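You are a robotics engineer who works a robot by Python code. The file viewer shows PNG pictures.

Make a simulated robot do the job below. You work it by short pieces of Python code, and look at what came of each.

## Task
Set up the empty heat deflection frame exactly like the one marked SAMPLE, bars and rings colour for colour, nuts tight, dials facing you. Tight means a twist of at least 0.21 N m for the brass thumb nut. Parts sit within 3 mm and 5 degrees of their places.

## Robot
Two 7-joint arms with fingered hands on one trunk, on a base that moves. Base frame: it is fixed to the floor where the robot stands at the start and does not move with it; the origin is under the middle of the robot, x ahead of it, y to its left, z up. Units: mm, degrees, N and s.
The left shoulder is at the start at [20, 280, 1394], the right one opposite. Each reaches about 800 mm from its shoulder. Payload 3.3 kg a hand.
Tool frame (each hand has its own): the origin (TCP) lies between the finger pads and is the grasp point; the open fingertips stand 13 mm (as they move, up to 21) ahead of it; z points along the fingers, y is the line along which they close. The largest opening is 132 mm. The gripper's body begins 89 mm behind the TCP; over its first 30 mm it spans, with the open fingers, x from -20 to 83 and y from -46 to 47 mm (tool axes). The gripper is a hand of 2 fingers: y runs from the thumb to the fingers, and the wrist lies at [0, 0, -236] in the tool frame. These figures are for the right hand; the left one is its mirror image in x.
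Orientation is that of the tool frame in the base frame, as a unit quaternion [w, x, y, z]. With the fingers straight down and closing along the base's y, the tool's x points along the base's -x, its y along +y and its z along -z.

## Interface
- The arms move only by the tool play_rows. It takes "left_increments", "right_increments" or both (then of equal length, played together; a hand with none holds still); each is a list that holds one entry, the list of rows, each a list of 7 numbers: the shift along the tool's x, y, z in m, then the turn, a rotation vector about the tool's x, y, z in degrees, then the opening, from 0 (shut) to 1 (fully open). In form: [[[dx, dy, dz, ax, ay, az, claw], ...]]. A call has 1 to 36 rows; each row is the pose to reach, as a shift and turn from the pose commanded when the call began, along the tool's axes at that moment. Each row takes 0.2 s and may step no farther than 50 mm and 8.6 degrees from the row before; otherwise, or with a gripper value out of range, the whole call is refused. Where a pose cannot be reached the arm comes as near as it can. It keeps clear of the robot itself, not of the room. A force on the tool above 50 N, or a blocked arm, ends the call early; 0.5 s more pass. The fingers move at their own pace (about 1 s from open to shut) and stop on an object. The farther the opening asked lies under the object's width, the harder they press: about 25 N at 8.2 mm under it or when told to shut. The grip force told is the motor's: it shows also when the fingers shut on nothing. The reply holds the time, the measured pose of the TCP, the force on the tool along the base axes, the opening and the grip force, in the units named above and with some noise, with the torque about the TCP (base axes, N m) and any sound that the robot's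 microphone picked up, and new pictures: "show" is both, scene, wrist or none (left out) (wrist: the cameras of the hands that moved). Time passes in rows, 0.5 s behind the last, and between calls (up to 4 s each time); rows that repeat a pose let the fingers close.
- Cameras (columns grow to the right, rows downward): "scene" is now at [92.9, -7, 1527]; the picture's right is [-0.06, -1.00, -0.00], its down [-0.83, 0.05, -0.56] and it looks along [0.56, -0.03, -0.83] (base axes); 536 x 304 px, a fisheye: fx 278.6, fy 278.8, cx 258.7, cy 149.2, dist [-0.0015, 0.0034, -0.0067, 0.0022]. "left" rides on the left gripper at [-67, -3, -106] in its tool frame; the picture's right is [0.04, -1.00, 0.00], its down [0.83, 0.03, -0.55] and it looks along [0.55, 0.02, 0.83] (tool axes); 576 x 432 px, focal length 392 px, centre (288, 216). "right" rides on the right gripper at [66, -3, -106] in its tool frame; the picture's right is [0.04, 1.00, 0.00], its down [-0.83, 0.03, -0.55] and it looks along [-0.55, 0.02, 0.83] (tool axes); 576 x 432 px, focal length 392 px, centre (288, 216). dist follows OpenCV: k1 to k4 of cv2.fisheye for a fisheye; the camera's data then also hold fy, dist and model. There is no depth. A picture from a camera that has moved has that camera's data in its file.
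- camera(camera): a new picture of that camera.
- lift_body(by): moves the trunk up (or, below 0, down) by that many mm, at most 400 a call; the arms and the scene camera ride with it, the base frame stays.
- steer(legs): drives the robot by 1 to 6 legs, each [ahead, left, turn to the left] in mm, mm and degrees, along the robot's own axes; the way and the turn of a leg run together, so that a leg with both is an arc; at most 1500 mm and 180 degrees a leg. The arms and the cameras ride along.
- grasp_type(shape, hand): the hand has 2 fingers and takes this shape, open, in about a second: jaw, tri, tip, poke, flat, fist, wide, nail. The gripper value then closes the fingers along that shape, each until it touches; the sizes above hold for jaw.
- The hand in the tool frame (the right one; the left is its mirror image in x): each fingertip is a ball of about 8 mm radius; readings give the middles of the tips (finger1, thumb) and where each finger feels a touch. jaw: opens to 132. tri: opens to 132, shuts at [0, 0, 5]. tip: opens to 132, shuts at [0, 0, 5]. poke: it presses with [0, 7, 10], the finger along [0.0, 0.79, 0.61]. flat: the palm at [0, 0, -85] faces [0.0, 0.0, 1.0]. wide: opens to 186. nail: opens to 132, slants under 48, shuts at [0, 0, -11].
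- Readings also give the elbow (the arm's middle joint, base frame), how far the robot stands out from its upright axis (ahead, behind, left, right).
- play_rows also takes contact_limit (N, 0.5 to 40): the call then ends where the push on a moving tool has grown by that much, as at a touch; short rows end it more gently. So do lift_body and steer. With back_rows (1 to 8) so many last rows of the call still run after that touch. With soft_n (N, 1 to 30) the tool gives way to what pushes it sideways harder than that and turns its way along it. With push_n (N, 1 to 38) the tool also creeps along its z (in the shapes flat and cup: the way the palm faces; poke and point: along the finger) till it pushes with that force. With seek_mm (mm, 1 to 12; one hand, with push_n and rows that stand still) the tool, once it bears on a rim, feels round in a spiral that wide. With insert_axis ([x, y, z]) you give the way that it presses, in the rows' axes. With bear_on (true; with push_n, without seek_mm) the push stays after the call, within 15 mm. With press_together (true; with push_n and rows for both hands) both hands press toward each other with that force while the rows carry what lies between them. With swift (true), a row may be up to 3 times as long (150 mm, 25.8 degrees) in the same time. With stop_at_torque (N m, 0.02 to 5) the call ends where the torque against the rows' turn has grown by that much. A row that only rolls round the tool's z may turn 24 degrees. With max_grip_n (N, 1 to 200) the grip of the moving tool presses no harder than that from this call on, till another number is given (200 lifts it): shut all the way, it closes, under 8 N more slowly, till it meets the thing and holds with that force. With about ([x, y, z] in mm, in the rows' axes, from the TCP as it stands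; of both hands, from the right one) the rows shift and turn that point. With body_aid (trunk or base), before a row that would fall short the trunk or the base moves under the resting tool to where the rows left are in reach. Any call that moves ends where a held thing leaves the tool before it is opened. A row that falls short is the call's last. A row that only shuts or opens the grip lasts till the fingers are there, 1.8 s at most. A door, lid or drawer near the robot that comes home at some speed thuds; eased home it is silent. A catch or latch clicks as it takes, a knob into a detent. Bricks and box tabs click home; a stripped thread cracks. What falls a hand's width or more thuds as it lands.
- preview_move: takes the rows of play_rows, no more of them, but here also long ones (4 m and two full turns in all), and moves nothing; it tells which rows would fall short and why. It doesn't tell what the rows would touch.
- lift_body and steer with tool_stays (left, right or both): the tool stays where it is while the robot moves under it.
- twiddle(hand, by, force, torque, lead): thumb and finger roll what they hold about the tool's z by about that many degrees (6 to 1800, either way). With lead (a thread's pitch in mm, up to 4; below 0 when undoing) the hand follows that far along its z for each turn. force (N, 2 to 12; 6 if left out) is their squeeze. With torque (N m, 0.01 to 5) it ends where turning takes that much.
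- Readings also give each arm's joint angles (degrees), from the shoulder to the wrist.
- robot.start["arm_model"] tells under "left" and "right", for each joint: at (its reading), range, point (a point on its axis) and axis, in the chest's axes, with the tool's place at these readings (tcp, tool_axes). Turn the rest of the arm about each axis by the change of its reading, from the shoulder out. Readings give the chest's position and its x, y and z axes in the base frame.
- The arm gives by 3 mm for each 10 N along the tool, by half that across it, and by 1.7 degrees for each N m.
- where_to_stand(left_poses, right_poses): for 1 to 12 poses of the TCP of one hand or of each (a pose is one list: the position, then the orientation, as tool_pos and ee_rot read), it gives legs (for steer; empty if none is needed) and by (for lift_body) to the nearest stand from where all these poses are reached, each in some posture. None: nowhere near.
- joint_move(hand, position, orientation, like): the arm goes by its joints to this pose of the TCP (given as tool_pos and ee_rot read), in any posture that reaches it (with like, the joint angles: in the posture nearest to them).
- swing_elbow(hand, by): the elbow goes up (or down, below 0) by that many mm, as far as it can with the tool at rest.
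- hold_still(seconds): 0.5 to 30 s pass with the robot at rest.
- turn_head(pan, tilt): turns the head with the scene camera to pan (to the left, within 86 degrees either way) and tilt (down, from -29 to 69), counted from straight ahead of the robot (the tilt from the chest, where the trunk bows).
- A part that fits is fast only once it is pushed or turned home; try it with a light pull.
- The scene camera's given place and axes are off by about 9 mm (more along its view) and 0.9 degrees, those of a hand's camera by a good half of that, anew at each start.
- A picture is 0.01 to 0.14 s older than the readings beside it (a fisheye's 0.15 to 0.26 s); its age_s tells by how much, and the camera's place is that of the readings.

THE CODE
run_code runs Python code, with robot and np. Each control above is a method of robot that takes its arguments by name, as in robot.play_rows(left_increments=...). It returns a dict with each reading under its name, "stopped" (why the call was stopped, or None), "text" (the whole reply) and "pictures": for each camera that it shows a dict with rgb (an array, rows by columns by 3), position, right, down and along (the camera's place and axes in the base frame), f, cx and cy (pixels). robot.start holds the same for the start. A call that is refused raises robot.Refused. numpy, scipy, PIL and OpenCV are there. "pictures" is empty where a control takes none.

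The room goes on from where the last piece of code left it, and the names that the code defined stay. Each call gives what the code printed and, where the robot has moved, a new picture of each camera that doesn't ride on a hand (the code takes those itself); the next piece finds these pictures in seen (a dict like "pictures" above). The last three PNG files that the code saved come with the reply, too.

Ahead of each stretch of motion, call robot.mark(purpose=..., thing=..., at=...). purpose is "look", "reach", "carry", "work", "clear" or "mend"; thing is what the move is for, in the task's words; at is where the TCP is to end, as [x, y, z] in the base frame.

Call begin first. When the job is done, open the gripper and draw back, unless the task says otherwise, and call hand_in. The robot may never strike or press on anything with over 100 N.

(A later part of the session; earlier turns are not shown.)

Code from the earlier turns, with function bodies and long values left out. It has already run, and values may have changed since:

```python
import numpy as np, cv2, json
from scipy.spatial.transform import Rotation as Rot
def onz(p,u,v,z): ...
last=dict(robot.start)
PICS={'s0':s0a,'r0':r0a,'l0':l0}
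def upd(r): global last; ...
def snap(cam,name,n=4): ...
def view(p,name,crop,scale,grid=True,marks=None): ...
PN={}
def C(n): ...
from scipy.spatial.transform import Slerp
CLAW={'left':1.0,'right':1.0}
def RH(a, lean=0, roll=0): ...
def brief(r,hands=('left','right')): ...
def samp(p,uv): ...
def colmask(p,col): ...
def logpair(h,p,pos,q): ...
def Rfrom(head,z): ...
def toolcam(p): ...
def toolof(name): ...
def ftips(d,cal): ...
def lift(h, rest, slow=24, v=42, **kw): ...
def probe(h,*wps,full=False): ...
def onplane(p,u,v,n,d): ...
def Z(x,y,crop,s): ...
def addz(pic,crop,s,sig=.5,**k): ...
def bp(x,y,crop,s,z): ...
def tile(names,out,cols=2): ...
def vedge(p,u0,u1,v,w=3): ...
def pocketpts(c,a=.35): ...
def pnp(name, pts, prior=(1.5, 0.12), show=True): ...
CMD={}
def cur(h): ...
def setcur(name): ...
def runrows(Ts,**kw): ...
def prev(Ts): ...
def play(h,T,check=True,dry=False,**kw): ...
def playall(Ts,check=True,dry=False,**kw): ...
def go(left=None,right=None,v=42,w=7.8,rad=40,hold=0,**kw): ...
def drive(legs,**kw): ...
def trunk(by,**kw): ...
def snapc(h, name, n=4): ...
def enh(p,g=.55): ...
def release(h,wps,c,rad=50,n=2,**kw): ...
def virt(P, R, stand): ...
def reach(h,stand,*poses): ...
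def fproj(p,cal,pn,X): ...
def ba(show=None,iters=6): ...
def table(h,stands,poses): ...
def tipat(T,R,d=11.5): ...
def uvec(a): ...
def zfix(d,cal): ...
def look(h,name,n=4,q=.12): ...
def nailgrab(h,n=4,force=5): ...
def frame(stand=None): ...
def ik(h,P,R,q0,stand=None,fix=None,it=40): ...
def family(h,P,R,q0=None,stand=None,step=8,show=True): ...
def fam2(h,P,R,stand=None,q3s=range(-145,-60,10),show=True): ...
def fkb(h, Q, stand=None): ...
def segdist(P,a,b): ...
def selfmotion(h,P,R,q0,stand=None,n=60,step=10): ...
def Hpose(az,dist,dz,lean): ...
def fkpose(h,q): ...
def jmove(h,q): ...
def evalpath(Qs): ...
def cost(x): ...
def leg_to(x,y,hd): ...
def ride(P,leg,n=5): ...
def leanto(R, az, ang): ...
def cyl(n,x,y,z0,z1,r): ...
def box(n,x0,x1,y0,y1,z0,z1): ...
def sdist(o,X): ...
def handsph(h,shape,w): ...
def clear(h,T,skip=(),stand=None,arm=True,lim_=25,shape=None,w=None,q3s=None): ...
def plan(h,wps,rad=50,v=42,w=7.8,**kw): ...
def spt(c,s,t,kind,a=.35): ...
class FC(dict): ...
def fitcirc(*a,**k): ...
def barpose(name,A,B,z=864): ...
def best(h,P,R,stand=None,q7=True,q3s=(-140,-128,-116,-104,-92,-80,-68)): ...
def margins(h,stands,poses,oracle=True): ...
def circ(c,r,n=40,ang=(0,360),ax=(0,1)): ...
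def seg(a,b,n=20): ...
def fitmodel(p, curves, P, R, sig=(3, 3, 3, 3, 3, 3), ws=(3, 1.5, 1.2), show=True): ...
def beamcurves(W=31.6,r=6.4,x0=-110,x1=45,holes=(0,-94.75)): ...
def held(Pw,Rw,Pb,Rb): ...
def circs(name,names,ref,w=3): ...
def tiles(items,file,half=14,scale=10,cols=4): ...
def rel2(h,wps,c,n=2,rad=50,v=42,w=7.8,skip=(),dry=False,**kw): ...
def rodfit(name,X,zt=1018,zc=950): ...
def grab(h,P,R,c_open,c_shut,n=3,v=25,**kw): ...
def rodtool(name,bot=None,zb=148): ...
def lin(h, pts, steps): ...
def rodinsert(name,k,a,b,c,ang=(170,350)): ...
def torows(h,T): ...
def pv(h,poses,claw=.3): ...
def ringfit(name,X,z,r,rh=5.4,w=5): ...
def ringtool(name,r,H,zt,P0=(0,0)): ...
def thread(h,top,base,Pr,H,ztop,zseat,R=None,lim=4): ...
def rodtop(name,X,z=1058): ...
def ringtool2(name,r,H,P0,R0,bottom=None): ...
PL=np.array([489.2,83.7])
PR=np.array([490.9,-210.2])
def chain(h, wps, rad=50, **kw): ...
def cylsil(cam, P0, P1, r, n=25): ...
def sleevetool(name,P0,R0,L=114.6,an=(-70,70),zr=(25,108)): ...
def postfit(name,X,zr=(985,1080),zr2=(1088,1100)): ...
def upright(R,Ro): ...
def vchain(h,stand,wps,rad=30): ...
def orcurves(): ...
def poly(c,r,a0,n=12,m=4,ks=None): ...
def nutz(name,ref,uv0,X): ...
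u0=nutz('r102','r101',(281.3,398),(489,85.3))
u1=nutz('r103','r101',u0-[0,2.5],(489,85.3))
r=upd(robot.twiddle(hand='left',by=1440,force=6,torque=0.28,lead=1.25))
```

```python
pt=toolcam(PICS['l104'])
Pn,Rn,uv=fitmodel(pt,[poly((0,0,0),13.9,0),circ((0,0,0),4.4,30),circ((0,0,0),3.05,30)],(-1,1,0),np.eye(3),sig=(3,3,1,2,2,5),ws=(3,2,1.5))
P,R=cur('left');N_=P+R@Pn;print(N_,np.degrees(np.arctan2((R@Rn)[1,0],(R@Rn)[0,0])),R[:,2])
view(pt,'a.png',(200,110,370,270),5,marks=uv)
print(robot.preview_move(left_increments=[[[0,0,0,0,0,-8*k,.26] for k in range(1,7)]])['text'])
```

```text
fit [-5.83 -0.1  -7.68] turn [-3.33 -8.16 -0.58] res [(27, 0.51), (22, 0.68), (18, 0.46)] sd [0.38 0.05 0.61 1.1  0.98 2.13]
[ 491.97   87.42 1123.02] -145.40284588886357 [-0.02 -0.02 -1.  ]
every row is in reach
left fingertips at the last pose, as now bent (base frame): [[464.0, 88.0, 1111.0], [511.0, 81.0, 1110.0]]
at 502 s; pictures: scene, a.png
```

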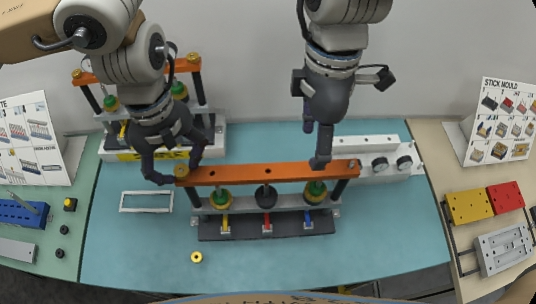

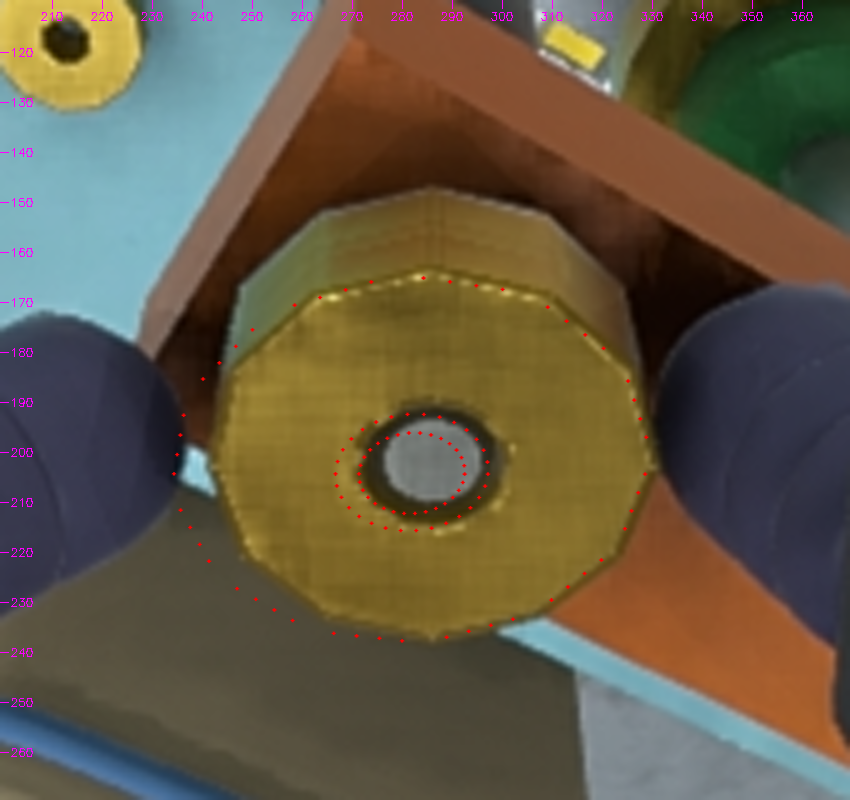

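```python
print(onz(pt,286.2,202.2,0.2))
r=upd(robot.play_rows(left_increments=[[[0,0,0,0,0,-7.5*k,.26] for k in range(1,7)]]));CLAW['left']=.26;CMD.pop('left',None);brief(r,('left',))
look('left','l105');pt=toolcam(PICS['l105'])
o=fitcirc(pt,(0,0,.2),3.05,w=6,pol=-1);print(o['X'],o['r'],o['rms'])
view(pt,'a.png',(200,110,370,270),5,marks=o['E'])
```

```text
[-1.56 -1.13  0.2 ]
t 503.5 stopped: None
  left [487.8, 85.9, 1115.8] head -100.86 z [-0.025, -0.02, -0.999] F [-0.4, -0.2, 0.1] T [0.04, 0.03, 0.0] open 34.0 grip 0.0 q [111.9, 12.7, -106.9, 111.5, -69.9, 16.4, -2.0]
  | left joints allow a turn about the tool's z of: [180.0, -170.0]
l105 cam-read [-0.66 -0.58  0.58]
[ 0.03 -1.26  0.2 ] 3.0160699128177235 0.08129261455821815
at 503 s; pictures: scene, a.png
```

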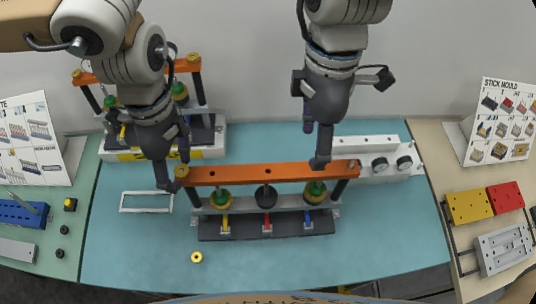

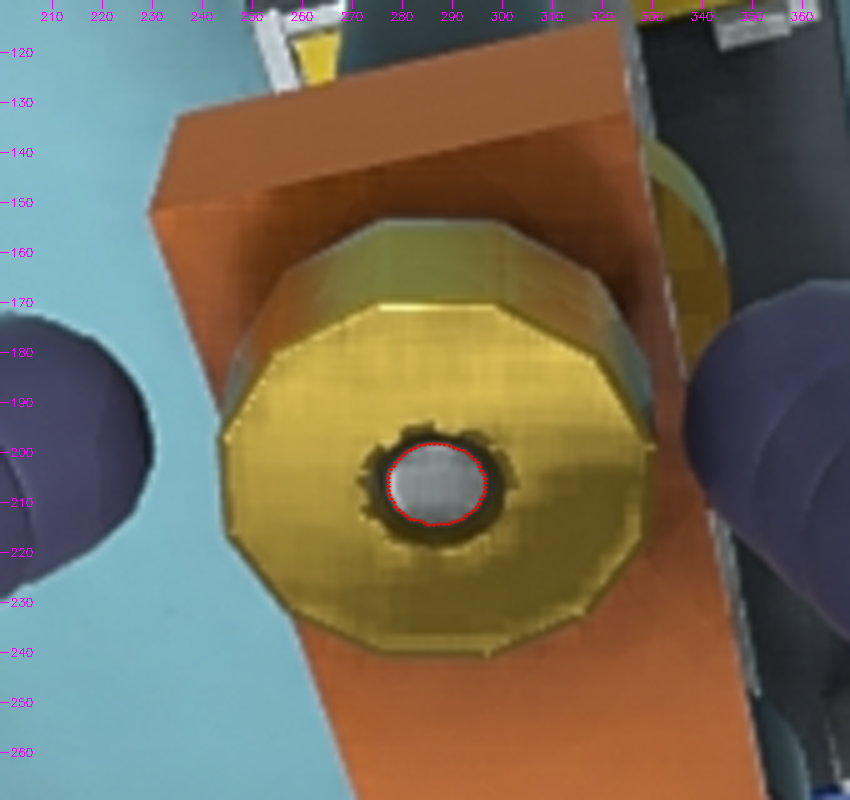

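```python
P,R=cur('left');Rv=upright(R,np.eye(3));Pt=P+R@[0,-1.0,.3]
Rm=Slerp([0,1],Rot.from_matrix([R,Rv]))(.5).as_matrix()
r=play('left',(np.array([Pt]*4),np.array([Rm,Rv,Rv,Rv]),np.array([.26,.1,.1,.1])),max_grip_n=20)
def twist(h,n=24,step=1.25,lim=.27):
    r=upd(robot.play_rows(**{h+'_increments':[[[0,0,0,0,0,step*k,CLAW[h]] for k in range(1,n+1)]]},stop_at_torque=lim));CMD.pop(h,None);brief(r,(h,));return r
r=twist('left')
T_=[]
for i in range(6):
    q=robot.camera(camera='left')
    if 'left_torque' in q: T_.append(q['left_torque'])
print(T_)
look('left','l106');view(C('l106'),'a.png',(200,110,370,270),5)
```

```text
tilt [ 1.21 -1.33  0.  ]
t 504.7 stopped: None
  left [488.8, 85.3, 1114.4] head -101.03 z [-0.0, -0.003, -1.0] F [-1.2, 1.1, 0.0] T [-0.01, 0.0, 0.05] open 26.7 grip 19.7 q [112.1, 11.5, -107.1, 111.8, -70.4, 15.3, -1.2]
  | left_mean force: [-1.4, 0.57, 0.4]
  | left_touch: [[-0.1, 14.6, 4.5], [2.1, -14.2, 3.2]]
  | right_mean force: [0.11, 0.44, 0.11]
  | left joints allow a turn about the tool's z of: [180.0, -170.0]
t 510.5 stopped: None
  left [488.8, 85.0, 1114.7] head -130.46 z [-0.003, 0.001, -1.0] F [1.2, -0.3, 0.3] T [-0.04, -0.01, 0.21] open 24.3 grip 19.4 q [113.6, 10.9, -108.8, 112.0, -68.5, 16.1, -29.9]
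  | left_touch: [[0.4, 11.4, 3.3], [0.1, -13.9, 3.6]]
  | left joints allow a turn about the tool's z of: [150.0, -200.0]
[]
l106 cam-read [-1.36  0.91  1.19]
at 510 s; pictures: scene, a.png
```

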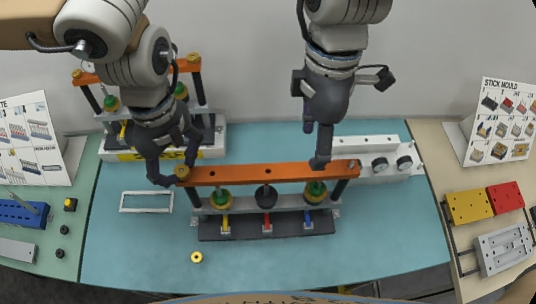

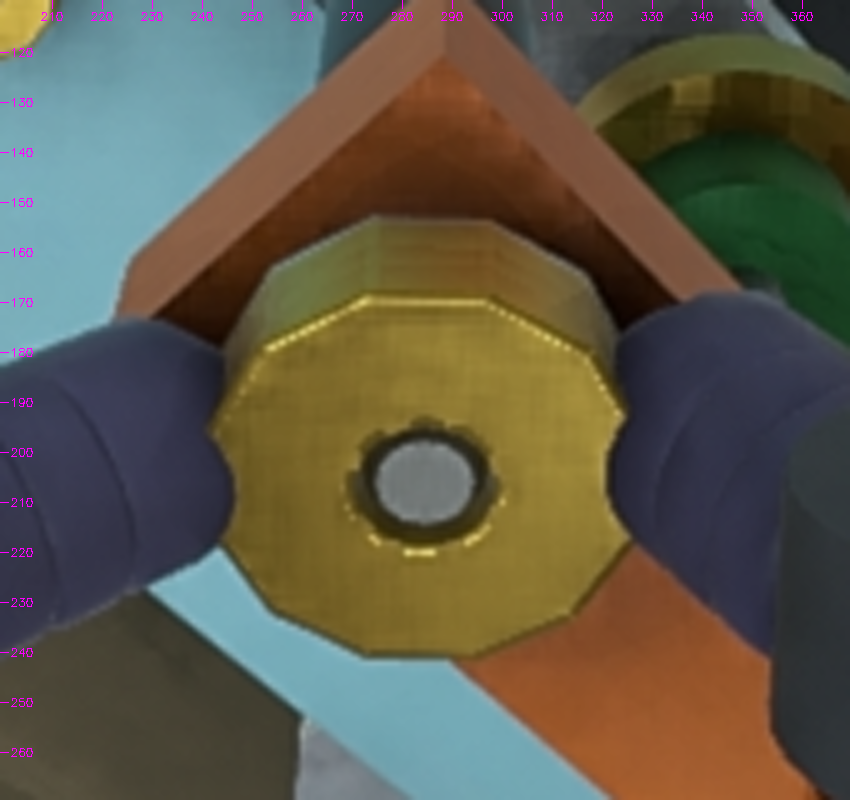

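```python
r=twist('left',n=24,step=1.25,lim=.11)
look('left','l107');view(C('l107'),'a.png',(200,110,370,270),5)
```

```text
t 513.6 stopped: stopped in row 8 (left hand): the torque grew by the amount asked; the commanded pose is now the measured one
  left [488.7, 84.9, 1114.4] head -138.42 z [-0.004, 0.0, -1.0] F [2.3, -1.1, 0.7] T [-0.06, 0.0, 0.27] open 24.4 grip 19.9 q [113.9, 10.9, -109.3, 112.1, -67.8, 16.2, -37.8]
  | left_touch: [[-1.1, 12.6, 4.1], [1.0, -15.0, 4.2]]
  | left joints allow a turn about the tool's z of: [140.0, -210.0]
  | stopped in row 8 (left hand): the torque grew by the amount asked; the commanded pose is now the measured one
l107 cam-read [-0.63  0.76  1.55]
at 514 s; pictures: scene, a.png
```

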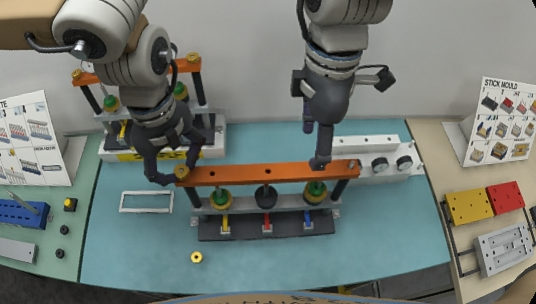

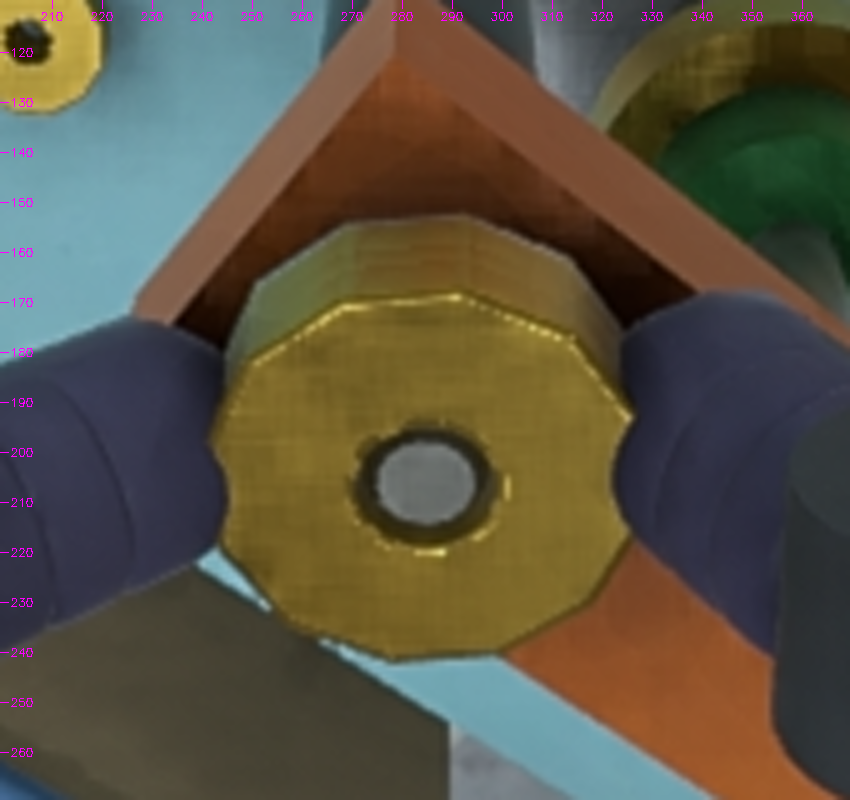

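```python
T_=[upd(robot.hold_still(seconds=.5))['left_torque'] for i in range(5)];print(T_,np.mean(T_,0))
def nutang(name):
    p=C(name);pt=toolcam(PICS[name]);o=fitcirc(pt,(0,0,.2),3.05,w=6);best_=None
    for a0 in range(0,30,5):
        Pn,Rn,uv=fitmodel(pt,[poly((0,0,0),13.95,0,m=6,ks=[10,11,0,1,4,5,6,7])],o['X'],Rot.from_euler('z',a0,degrees=True).as_matrix(),sig=(.3,.3,.3,.1,.1,8),ws=(2,1.5),show=False)
        e=uv-o['uv'];e/=np.linalg.norm(e,axis=1)[:,None];g=np.minimum(np.linalg.norm(samp(pt,(uv+e*.8)[:,None])-samp(pt,(uv-e*.8)[:,None]),axis=2),60).mean()
        if best_ is None or g>best_[0]: best_=(g,Rn)
    Rw=toolof(name)[1]@best_[1];R=toolof(name)[1]
    return np.degrees(np.arctan2(Rw[1,0],Rw[0,0]))%30,np.degrees(np.arctan2(R[1,0],R[0,0]))
for n in('l104','l105','l106','l107'): print(n,nutang(n))
```

```text
[[0.03, -0.01, 0.29], [-0.03, -0.01, 0.25], [0.03, -0.02, 0.25], [-0.01, 0.0, 0.31], [-0.04, -0.05, 0.27]] [-0.   -0.02  0.27]
l104 (np.float64(16.87524669715839), np.float64(-145.79750144345326))
l105 (np.float64(1.469881990975935), np.float64(-100.76641805553264))
l106 (np.float64(1.0241064239734499), np.float64(-130.45386575678148))
l107 (np.float64(0.16851985219031462), np.float64(-138.42344353379863))
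at 516 s; pictures: scene
```

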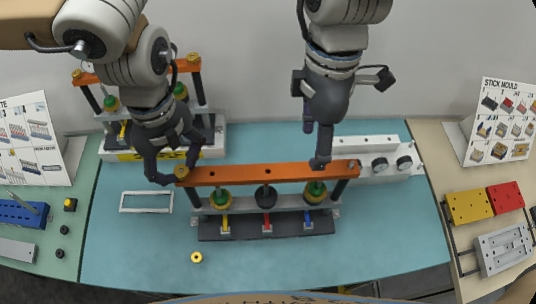

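```python
cyl('nutL',*PL,1100,1116,14)
robot.mark(purpose='clear',thing='brass thumb nut on the left post',at=[455,240,1168])
P,R=cur('left')
rel2('left',[(P+[0,0,52],R,.32),((455,240,1168),R,.32)],.32,n=2,rad=25,skip=('nutL',))
leg=leg_to(70,-10,24);print(leg,ride(cur('right')[0],leg),ride(cur('left')[0],leg))
st=(70,-10,24,1378);R_=RH(270);Q=RH(180)
vchain('right',st,[((411,39,1178),RH(294)),((395,104,960),RH(294)),((395,104,872),RH(294)),((395,104,960),RH(294)),((430,-100,1170),R_),((491,-210,1170),R_),((491,-210,1112),R_),((491,-210,1112),RH(205)),((491,-210,1112),RH(335))])
for y0,y1 in((-283,32),(-358,-63),(-433,-158)):
    vchain('right',st,[((491,-210,1200),RH(230)),((581,y0,1080),Q),((581,y0,948),Q),((581,y0,1030),Q),((570,y1-60,1230),Q),((490,y1,1230),Q),((490,y1,1135),Q)])
```

```text
7 rows; every row is in reach
near: [(15, 'orangeTop', 'finger', 0), (15, 'postL', 'finger', 0)]
t 519.7 stopped: None
  left [456.7, 240.7, 1166.3] head -138.89 z [-0.005, 0.002, -1.0] F [-0.3, 0.4, -0.2] T [0.0, 0.0, 0.0] open 43.5 grip 0.0 q [129.4, 42.1, -115.1, 132.7, -72.6, 22.6, -51.1]
  | left joints allow a turn about the tool's z of: [120.0, -220.0]
[-82.46911722171413, 39.23420359655536, 23.9] [[477.0, -82.0], [459.0, -40.0], [437.0, 0.0], [411.0, 38.0]] [[404.0, 278.0], [349.0, 311.0], [292.0, 337.0], [232.0, 358.0]]
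every row is in reach
every row is in reach
every row is in reach
every row is in reach
at 520 s; pictures: scene
```

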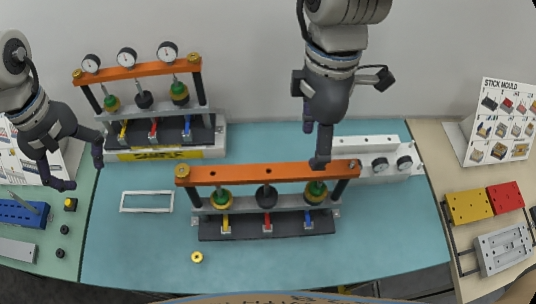

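```python
robot.mark(purpose='reach',thing='brass thumb nut for the right post',at=[395,104,875])
r=drive([leg])
r=upd(robot.grasp_type(shape='tip',hand='right'));CLAW['right']=1
look('right','r108');p=C('r108');snap('scene','s108')
o=fitcirc(p,(395.5,103.8,875.3),13.6,w=5);print(o['X'],o['r'],o['rms'])
uv=o['uv'];view(p,'a.png',(int(uv[0])-30,int(uv[1])-30,int(uv[0])+30,int(uv[1])+30),12,marks=o['E'])
T=plan('right',[((*o['X'][:2]+[3,-5],1020),RH(294),.4),((*o['X'][:2],908),RH(294),.34)],rad=50)
```

```text
t 521.4 stopped: None
  left [236.2, 358.2, 1167.2] head -115.00 z [-0.006, -0.002, -1.0] F [-0.3, -0.3, 1.1] T [-0.01, -0.01, 0.04] open 43.5 grip 0.0 q [129.2, 41.8, -115.1, 132.2, -72.6, 22.6, -51.2]
  right [414.7, 37.5, 1177.2] head -66.33 z [-0.006, 0.002, -1.0] F [0.1, 0.4, -0.4] T [0.03, -0.01, 0.05] open 44.5 grip 0.0 q [123.5, 7.7, -107.2, 107.6, -67.6, 27.9, 10.3]
[71.7, -10.6, 23.7] [77.4, -6.6, 1374.9]
r108 cam-read [ 1.26 -0.58  0.75]
[394.76 103.4  875.3 ] 13.251276832387541 0.12793881995052864
9 rows; every row is in reach
near: [(10, 'nutL', 'finger', 2), (10, 'orangeTop', 'finger', 2), (17, 'postL', 'finger', 1), (19, 'sleeveL', 'finger', 2), (24, 'ringsA', 'camera', 8)]
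at 522 s; pictures: scene, a.png
```

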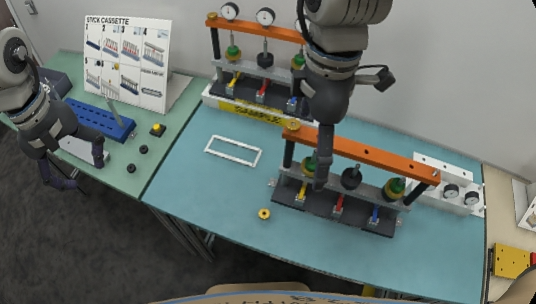

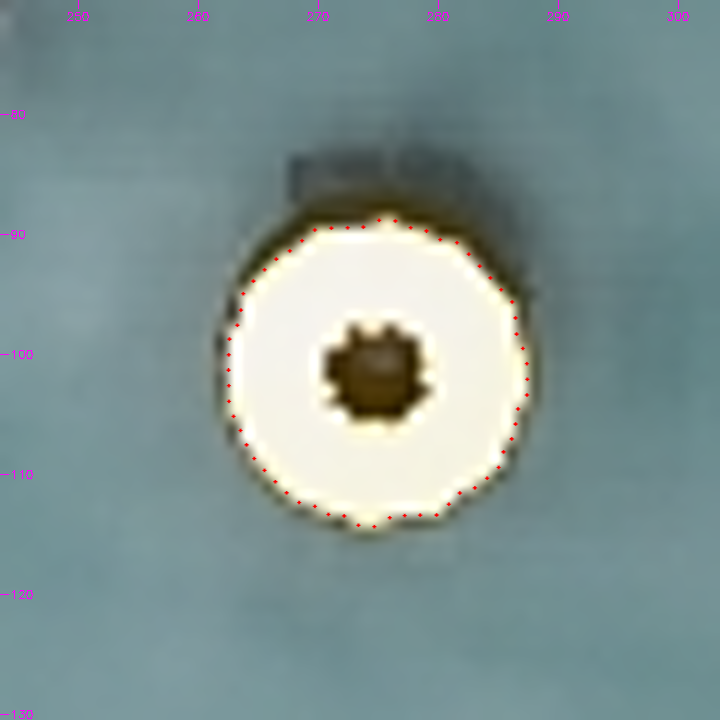

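```python
T=plan('right',[((394,100,1160),RH(294),.4),((*o['X'][:2],1040),RH(294),.32),((*o['X'][:2],908),RH(294),.3)],rad=40)
play('right',T)
look('right','r109');p=C('r109')
b=fitcirc(p,o['X'],4.4,w=6);a=fitcirc(p,b['X'],13.7,w=3);print(b['X'],b['r'],a['X'],a['r'])
view(p,'a.png',(235,90,365,215),6.5,marks=np.vstack([b['E']]))
```

```text
11 rows; every row is in reach
near: [(24, 'ringsA', 'camera', 10)]
t 525.5 stopped: None
  right [394.1, 104.4, 908.0] head -66.33 z [-0.004, 0.001, -1.0] F [0.2, -1.0, 0.3] T [0.0, -0.01, 0.01] open 39.2 grip 0.0 q [81.7, -12.8, -123.4, 70.9, -57.4, 2.0, -3.3]
  | right joints allow a turn about the tool's z of: [200.0, -50.0]
r109 cam-cmd [ 0.58  0.   -1.17] read-cmd [-0.66  1.    0.  ] rot [ 0.02  0.23 -0.32]
[395.64 101.95 875.3 ] 4.817131675938089 [395.54 102.03 875.3 ] 12.917813053288386
at 526 s; pictures: scene, a.png
```

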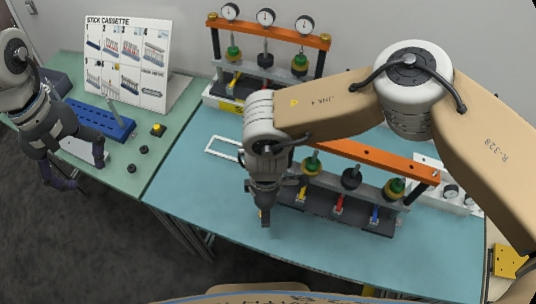

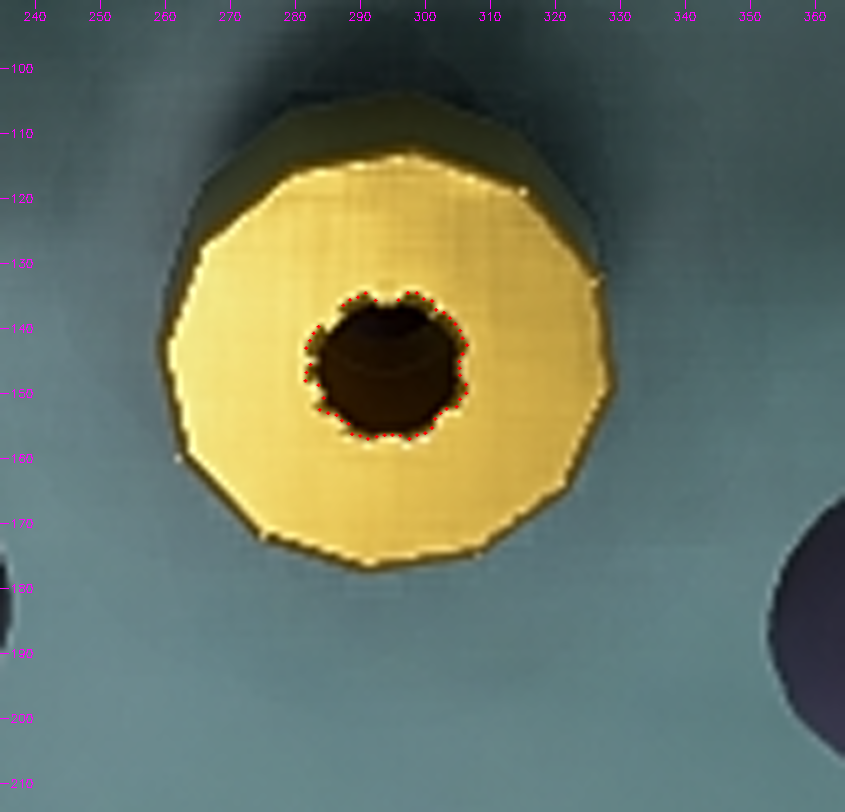

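```python
v1,v2=onz(p,259,143,875.3),onz(p,329.5,148.5,875.3);an=np.degrees(np.arctan2(*(v2-v1)[1::-1]));print(v1,v2,np.linalg.norm(v2-v1),an)
hds=[(an+90+15+30*k)%360 for k in range(12)];hd=min(hds,key=lambda h:abs(h-292));print(hd)
X=(b['X']*.7+o['X']*.3)
r=grab('right',(*X[:2],874.6),RH(hd),.28,0.1,n=3,max_grip_n=12)
look('right','r110');pt=toolcam(PICS['r110'])
f=fitcirc(pt,(0,0,0),4.6,w=6);g=fitcirc(pt,f['X'],13.4,w=3,ang=(-60,60));print(f['X'],f['r'],g['X'],g['r'])
view(pt,'a.png',(210,110,380,260),5,marks=f['E'])
```

```text
[408.45 106.75 875.3 ] [382.68  96.93 875.3 ] 27.575615009619693 -159.134938704629
305.865061295371
t 528.1 stopped: None
  right [394.5, 104.9, 874.3] head -53.90 z [0.002, -0.001, -1.0] F [-0.1, 0.4, -0.2] T [-0.02, -0.01, -0.01] open 25.0 grip 5.5 q [74.8, -13.5, -121.8, 62.7, -58.5, -1.5, -22.3]
  | left_mean force: [0.19, 0.15, -0.02]
  | right_mean force: [0.32, 0.01, 0.05]
  | right_touch: [[1.2, 13.8, 4.6], [1.5, -13.8, 4.0]]
  | right joints allow a turn about the tool's z of: [240.0, -50.0]
r110 cam-cmd [1.71 0.04 1.46] read-cmd [-0.88  2.51 -0.3 ] rot [-0.01 -0.17  0.17]
[ 1.46 -0.17  0.  ] 4.480803290626219 [ 1.65 -0.26  0.  ] 13.058846018602347
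at 528 s; pictures: scene, a.png
```

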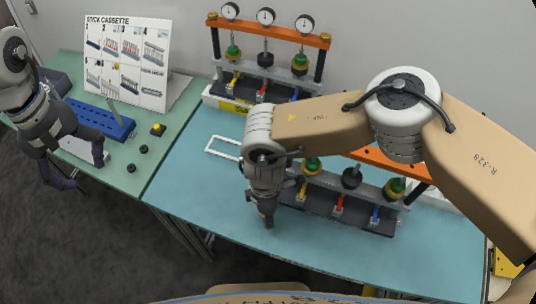

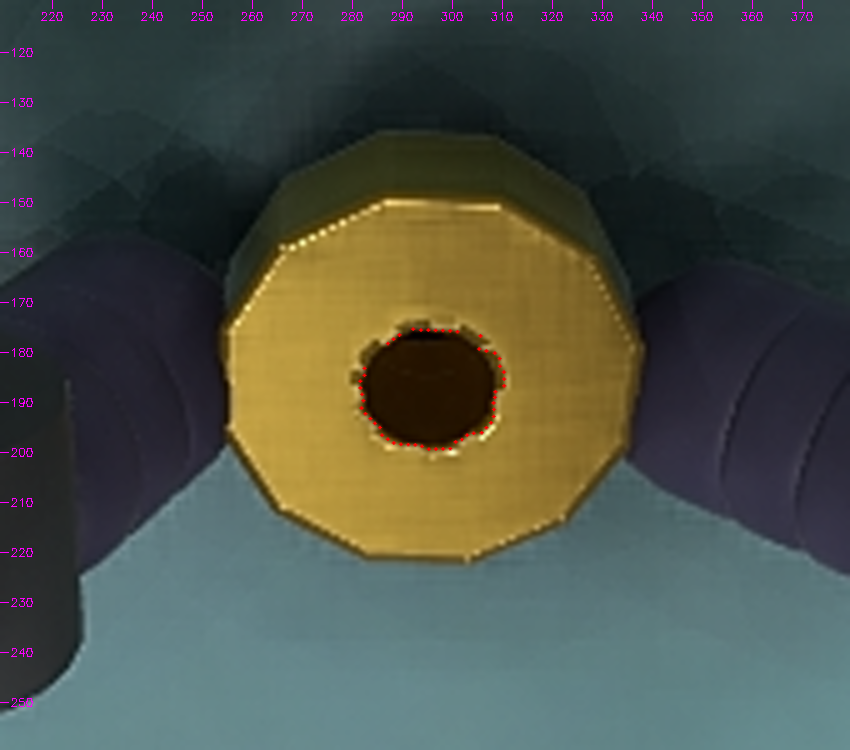

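```python
P,R=cur('right')
robot.mark(purpose='carry',thing='brass thumb nut for the right post',at=[491,-210,1121])
wps=[((392,95,1000),RH(285)),((425,-60,1175),RH(272)),((490,-208.5,1176),RH(270))]
plan('right',wps,rad=[60,60],v=36)
r=lift('right',wps,slow=16,rad=[60,60],v=36)
look('right','r111');p=C('r111');pt=toolcam(PICS['r111'])
f=fitcirc(pt,f['X'],4.6,w=4);g=fitcirc(pt,f['X'],13.4,w=3);print(f['X'],f['r'],g['X'],g['r'])
o=fitcirc(p,(*PR,1115),3,w=6,pol=-1);print(o['X'],o['r'],o['rms'])
view(p,'a.png',(230,60,360,240),5,marks=np.vstack([f['E'],o['E']]))
```

```text
17 rows; every row is in reach
near: [(13, 'table', 'finger', 0), (15, 'ringsA', 'camera', 0), (16, 'orangeTop', 'finger', 6), (20, 'collarA', 'camera', 0), (20, 'nutL', 'wrist', 0), (20, 'orangeTop', 'wrist', 0), (22, 'plate', 'finger', 0), (25, 'nutL', 'finger', 5)]
t 532.9 stopped: None
  right [491.8, -207.8, 1174.7] head -89.84 z [-0.003, -0.0, -1.0] F [-1.4, 0.0, 0.0] T [-0.02, 0.01, -0.01] open 24.5 grip 5.3 q [138.6, 53.0, -127.5, 127.0, -76.4, 23.8, 0.9]
  | right_touch: [[2.1, 13.5, 4.7], [2.1, -14.2, 4.1]]
  | right joints allow a turn about the tool's z of: [170.0, -170.0]
r111 cam-cmd [1.99 2.18 0.91] read-cmd [ 1.8  0.7 -1.3] rot [-0.    0.2   0.24]
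[ 2.78 -0.2   0.  ] 4.689266278798958 [ 2.76 -0.46  0.  ] 12.942179968036674
[ 489.29 -210.34 1115.  ] 3.078937929379305 0.14264721104116304
at 533 s; pictures: scene, a.png
```

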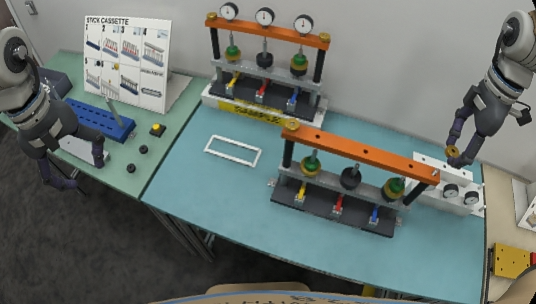

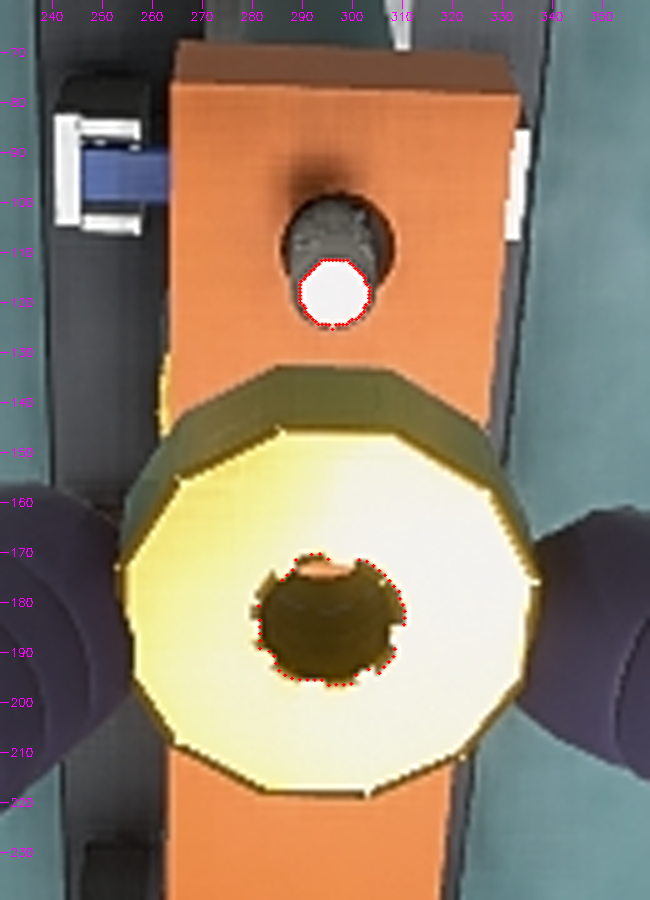

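```python
def nutcurves(m=1):
    ks=[10,11,0] if m>0 else [4,5,6]
    return [poly((0,0,.5),13.9,15,m=5,ks=[9,10,11,0,1,3,4,5,6,7]),poly((0,0,10.5),13.9,15,m=6,ks=ks)]
res={}
for n,x0 in(('r110',1.5),('r111',2.8)):
    pt=toolcam(PICS[n]);res[n]=fitmodel(pt,nutcurves(),(x0,-.3,0),np.eye(3),sig=(2,2,1,.5,6,4),ws=(2.5,1.5,1.2))
    view(pt,n+'.png',(240,120,350,230),7,marks=res[n][2])
```

```text
fit [ 0.61 -0.16  1.2 ] turn [-0.04  2.53  1.18] res [(48, 0.32), (18, 0.18)] sd [0.16 0.07 0.35 0.41 0.4  1.22]
fit [ 1.33 -0.19  2.14] turn [1.64 2.11 0.67] res [(45, 0.28), (18, 0.13)] sd [0.15 0.08 0.32 0.77 0.42 1.09]
at 533 s; pictures: r110.png, r111.png
```

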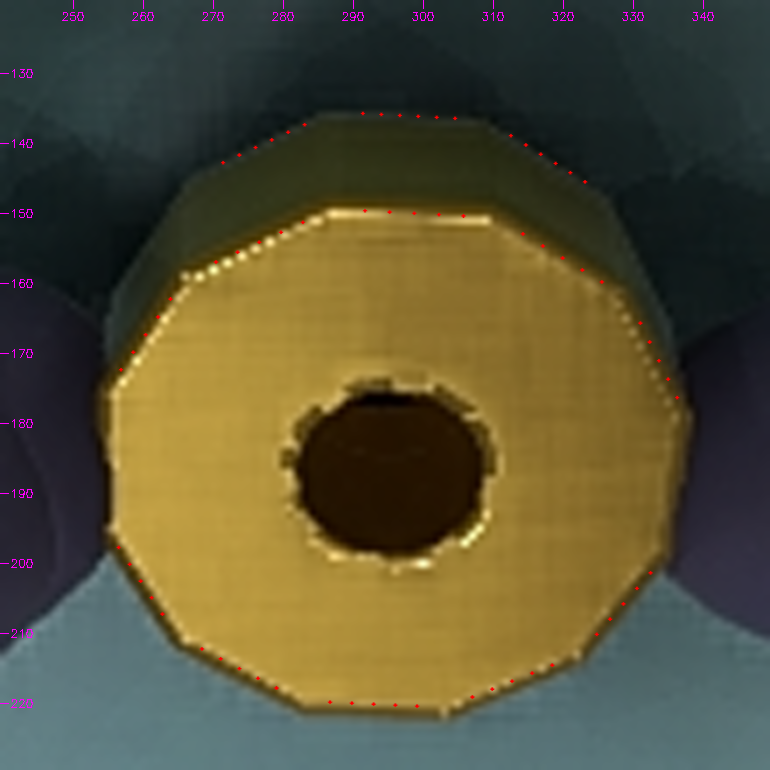

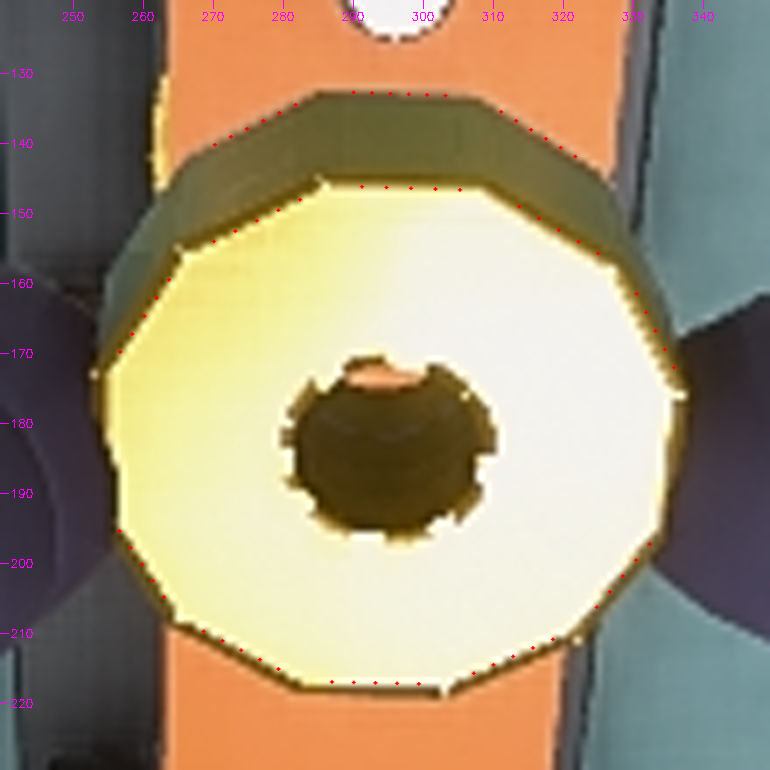

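```python
P,R=cur('right');A=o['X'][:2]-(RH(270)@[2.1,-.25,0])[:2];print(A)
go(right=[((*A,1150),RH(270)),((*A,1136),RH(270))],v=20,rad=5)
r=play('right',lin('right',[((*A,1117),None)],[1.5]),contact_limit=2.5)
look('right','r112');view(C('r112'),'a.png',(220,90,380,240),5)
```

```text
[ 489.04 -208.24]
t 534.2 stopped: None
  right [489.6, -208.8, 1134.8] head -90.16 z [0.006, 0.003, -1.0] F [-0.5, -0.9, -1.0] T [0.02, 0.0, -0.03] open 24.4 grip 5.2 q [132.1, 54.3, -128.9, 129.0, -73.0, 15.6, 2.8]
  | right_touch: [[1.8, 14.6, 5.1], [1.7, -14.0, 4.2]]
  | right joints allow a turn about the tool's z of: [170.0, -170.0]
t 537.0 stopped: stopped in row 11 (right hand): the force on the tool changed by as much as was asked; the commanded pose now lies on the row's line, as far along as the tool got
  right [489.7, -206.8, 1119.9] head -90.16 z [0.006, 0.003, -1.0] F [-0.5, 1.7, -1.5] T [0.02, 0.06, -0.02] open 23.7 grip 4.9 q [129.5, 54.3, -129.3, 128.7, -71.7, 13.0, 2.7]
  | right_touch: [[1.3, 13.8, 5.1], [2.1, -13.3, 3.8]]
  | right joints allow a turn about the tool's z of: [170.0, -170.0]
  | stopped in row 11 (right hand): the force on the tool changed by as much as was asked; the commanded pose now lies on the row's line, as far along as the tool got
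r112 cam-read [ 1.19 -1.13  1.93]
at 537 s; pictures: scene, a.png
```

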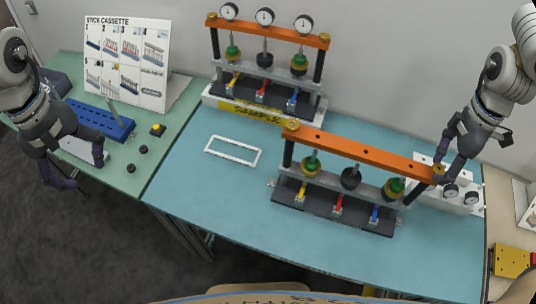

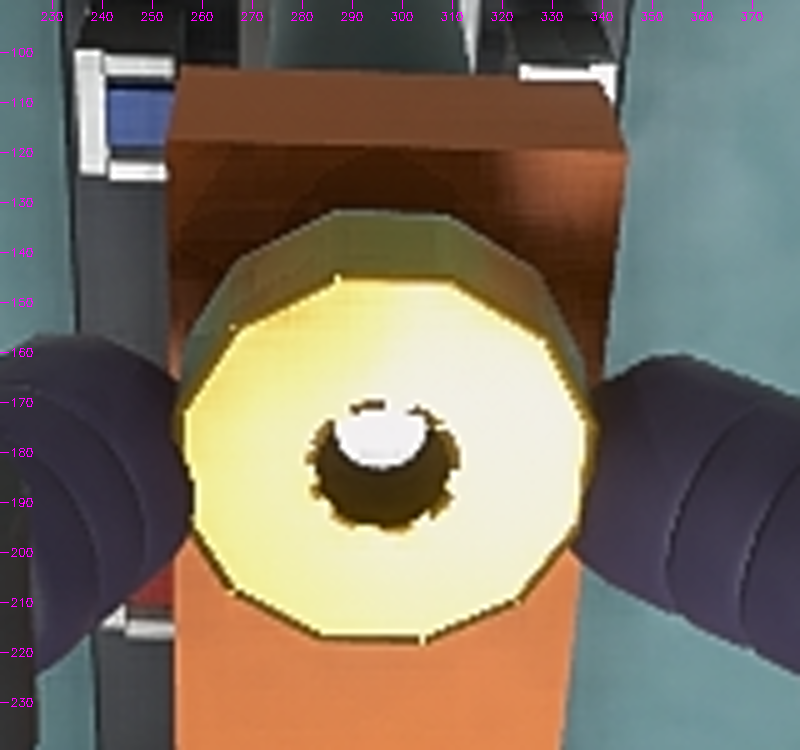

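```python
robot.mark(purpose='work',thing='brass thumb nut on the right post',at=[490,-210,1115])
r=upd(robot.play_rows(right_increments=[[[0,0,0,0,0,0,.24],[.0021,0,.0008,0,0,0,.24]]],max_grip_n=25));CLAW['right']=.24;CMD.pop('right',None)
look('right','r113');pt=toolcam(PICS['r113']);f=fitcirc(pt,(0,0,0.2),12.95,w=5,pol=-1);print(f['X'],f['r'])
assert np.hypot(*f['X'][:2])<1.6
r=upd(robot.twiddle(hand='right',by=1800,force=6,torque=0.28,lead=1.25));CMD.pop('right',None);brief(r,('right',))
look('right','r114');view(C('r114'),'a.png',(220,100,380,250),5)
```

```text
r113 cam-read [0.68 1.05 0.48]
[0.5  0.12 0.2 ] 12.984881818205276
t 598.7 stopped: None
  right [490.2, -211.1, 1117.6] head 119.17 z [-0.002, -0.003, -1.0] F [0.3, 0.0, 0.9] T [-0.03, -0.01, 0.01] open 35.1 grip 0.0 q [113.7, 59.0, -107.9, 127.9, -84.8, 10.9, 151.9]
  | left_mean force: [0.1, 0.1, 0.06]
  | right_mean force: [0.09, 0.28, -0.19]
  | fingers rolled: 1050.0
  | strokes: 7
r114 cam-read [ 0.48 -0.51  0.11]
at 599 s; pictures: scene, a.png
```

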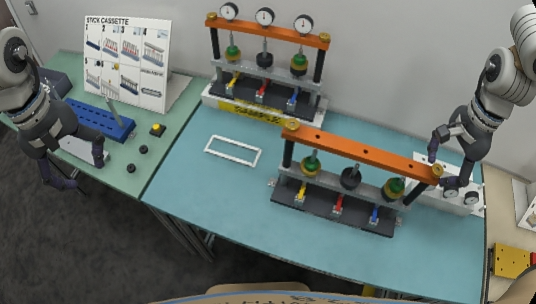

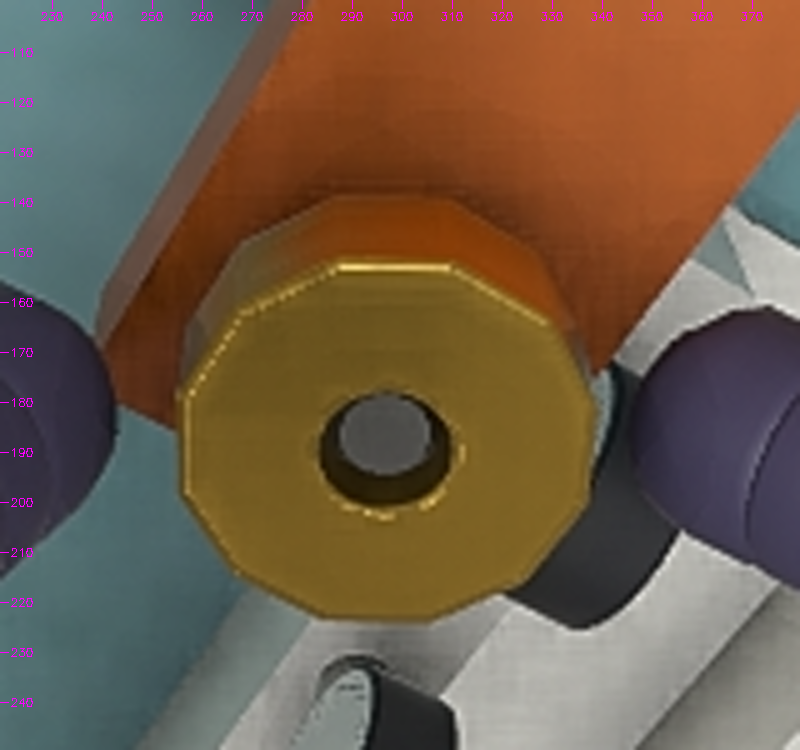

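```python
r=upd(robot.twiddle(hand='right',by=900,force=6,torque=0.28,lead=1.25));CMD.pop('right',None);brief(r,('right',));print(r['text'][-300:])
look('right','r115');view(C('r115'),'a.png',(220,100,380,250),5)
```

```text
t 674.2 stopped: None
  right [492.8, -216.1, 1115.4] head -74.63 z [-0.004, 0.001, -1.0] F [-0.1, -0.4, 0.2] T [0.01, 0.03, 0.01] open 33.7 grip 0.0 q [112.7, 60.3, -107.9, 127.0, -84.9, 10.1, -16.3]
  | left_mean force: [-0.14, 0.0, 0.01]
  | right_mean force: [0.16, -1.46, -0.16]
  | fingers rolled: 736.0
  | strokes: 7
t (down, up): [-661.0, 100.0]
robot x, y, heading: [72.1, -10.6, 23.6]
stands out: [374.0, 297.0, 525.0, 586.0]
chest position: [75.7, -7.7, 1379.0]
chest axes: [[0.9162, 0.4007, -0.0046], [-0.4007, 0.9162, 0.0005], [0.0044, 0.0014, 1.0]]
head pan, tilt: [-3.4, 55.7]
fingers rolled: 736.0
strokes: 7
r115 cam-read [ 1.59 -1.24  1.02]
at 674 s; pictures: scene, a.png
```

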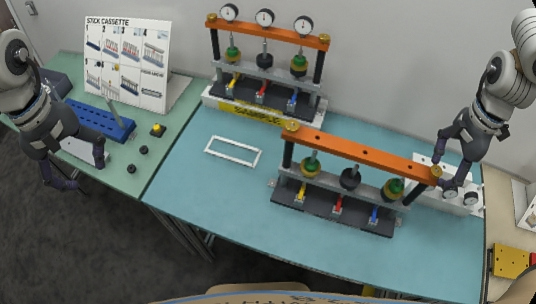

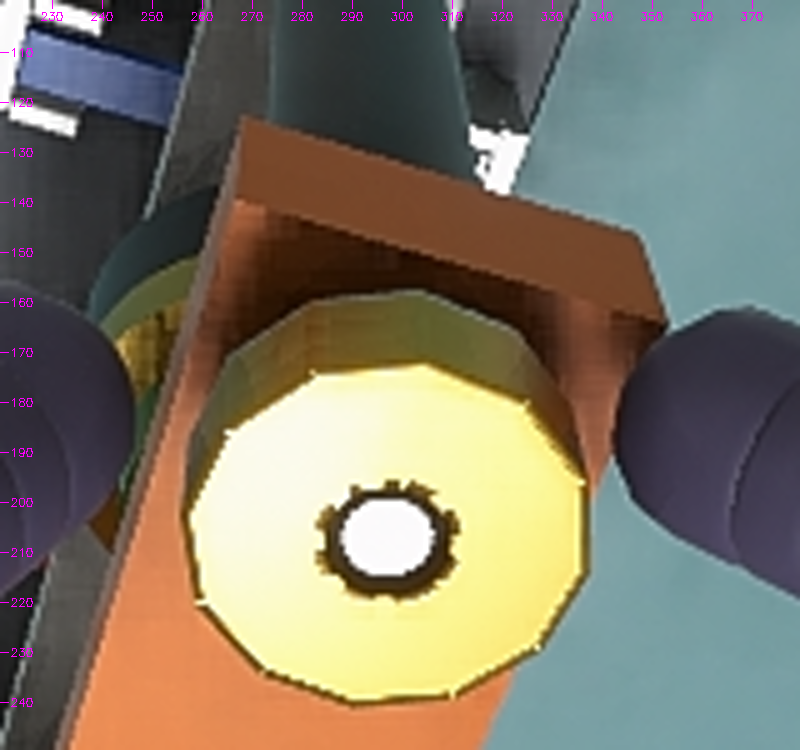

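```python
pt=toolcam(PICS['r115']);P,R=cur('right');zt=P[2]-1115.2
o=fitcirc(pt,onz(pt,297.3,207,zt),3.05,w=3,pol=-1);print(zt,o['X'],o['r'])
V=[onz(pt,*uv,zt+.5) for uv in((256.6,202.5),(337.5,214),(282.5,174),(310.5,238.5),(304,172),(290.5,240.3))]
A=[np.degrees(np.arctan2(*(V[i+1]-V[i])[1::-1]))%30 for i in(0,2,4)];print(A,[np.linalg.norm(V[i+1]-V[i]) for i in(0,2,4)])
rot=np.mean(A)-15;print('turn about tool z',rot)
Rt=upright(R,np.eye(3))@Rot.from_euler('z',rot,degrees=True).as_matrix();Pt=P+R@[o['X'][0],o['X'][1],zt+.3]
print(prev({'right':(np.array([Pt]),np.array([Rt]),np.array([.26]))}),Pt)
```

```text
0.9631105453611326 [-6.55  0.64  0.96] 3.0764488620426182
[np.float64(7.552907320004024), np.float64(7.0589810082044835), np.float64(6.580615644790356)] [np.float64(27.74358188829646), np.float64(27.511109406070926), np.float64(27.513031737383038)]
turn about tool z -7.935832009000379
tilt [-0.01 -0.31 -0.  ]
every row is in reach
right fingertips at the last pose, as now bent (base frame): [[468.0, -220.0, 1110.0], [513.0, -200.0, 1111.0]] [ 491.62 -210.89 1114.91]
at 674 s; pictures: scene
```

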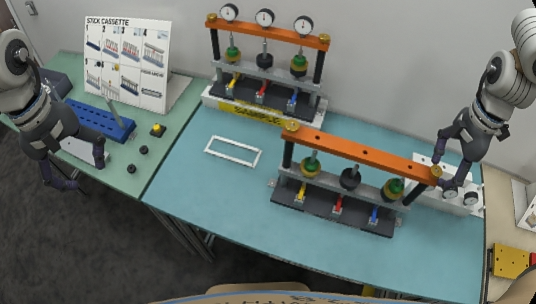

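```python
CLAW['right']=.26
go(right=[(Pt,Rt,.26)],v=5,w=5)
look('right','r116');pt=toolcam(PICS['r116']);o=fitcirc(pt,(0,0,-.2),3.05,w=7,pol=-1);print(o['X'],o['r'])
view(pt,'a.png',(220,100,380,250),5,marks=o['E'])
```

```text
t 676.0 stopped: None
  right [489.0, -210.5, 1114.8] head -66.43 z [0.001, 0.004, -1.0] F [0.1, 0.7, 0.2] T [-0.01, 0.0, 0.03] open 35.3 grip 0.1 q [119.7, 57.8, -117.9, 128.2, -78.5, 10.3, -22.2]
  | right joints allow a turn about the tool's z of: [190.0, -150.0]
r116 cam-cmd [-1.35 -0.31  1.34] read-cmd [-2.62  0.39 -0.11] rot [ 0.26 -0.03  0.21]
[ 0.56 -0.19 -0.2 ] 3.038030788364268
at 676 s; pictures: scene, a.png
```

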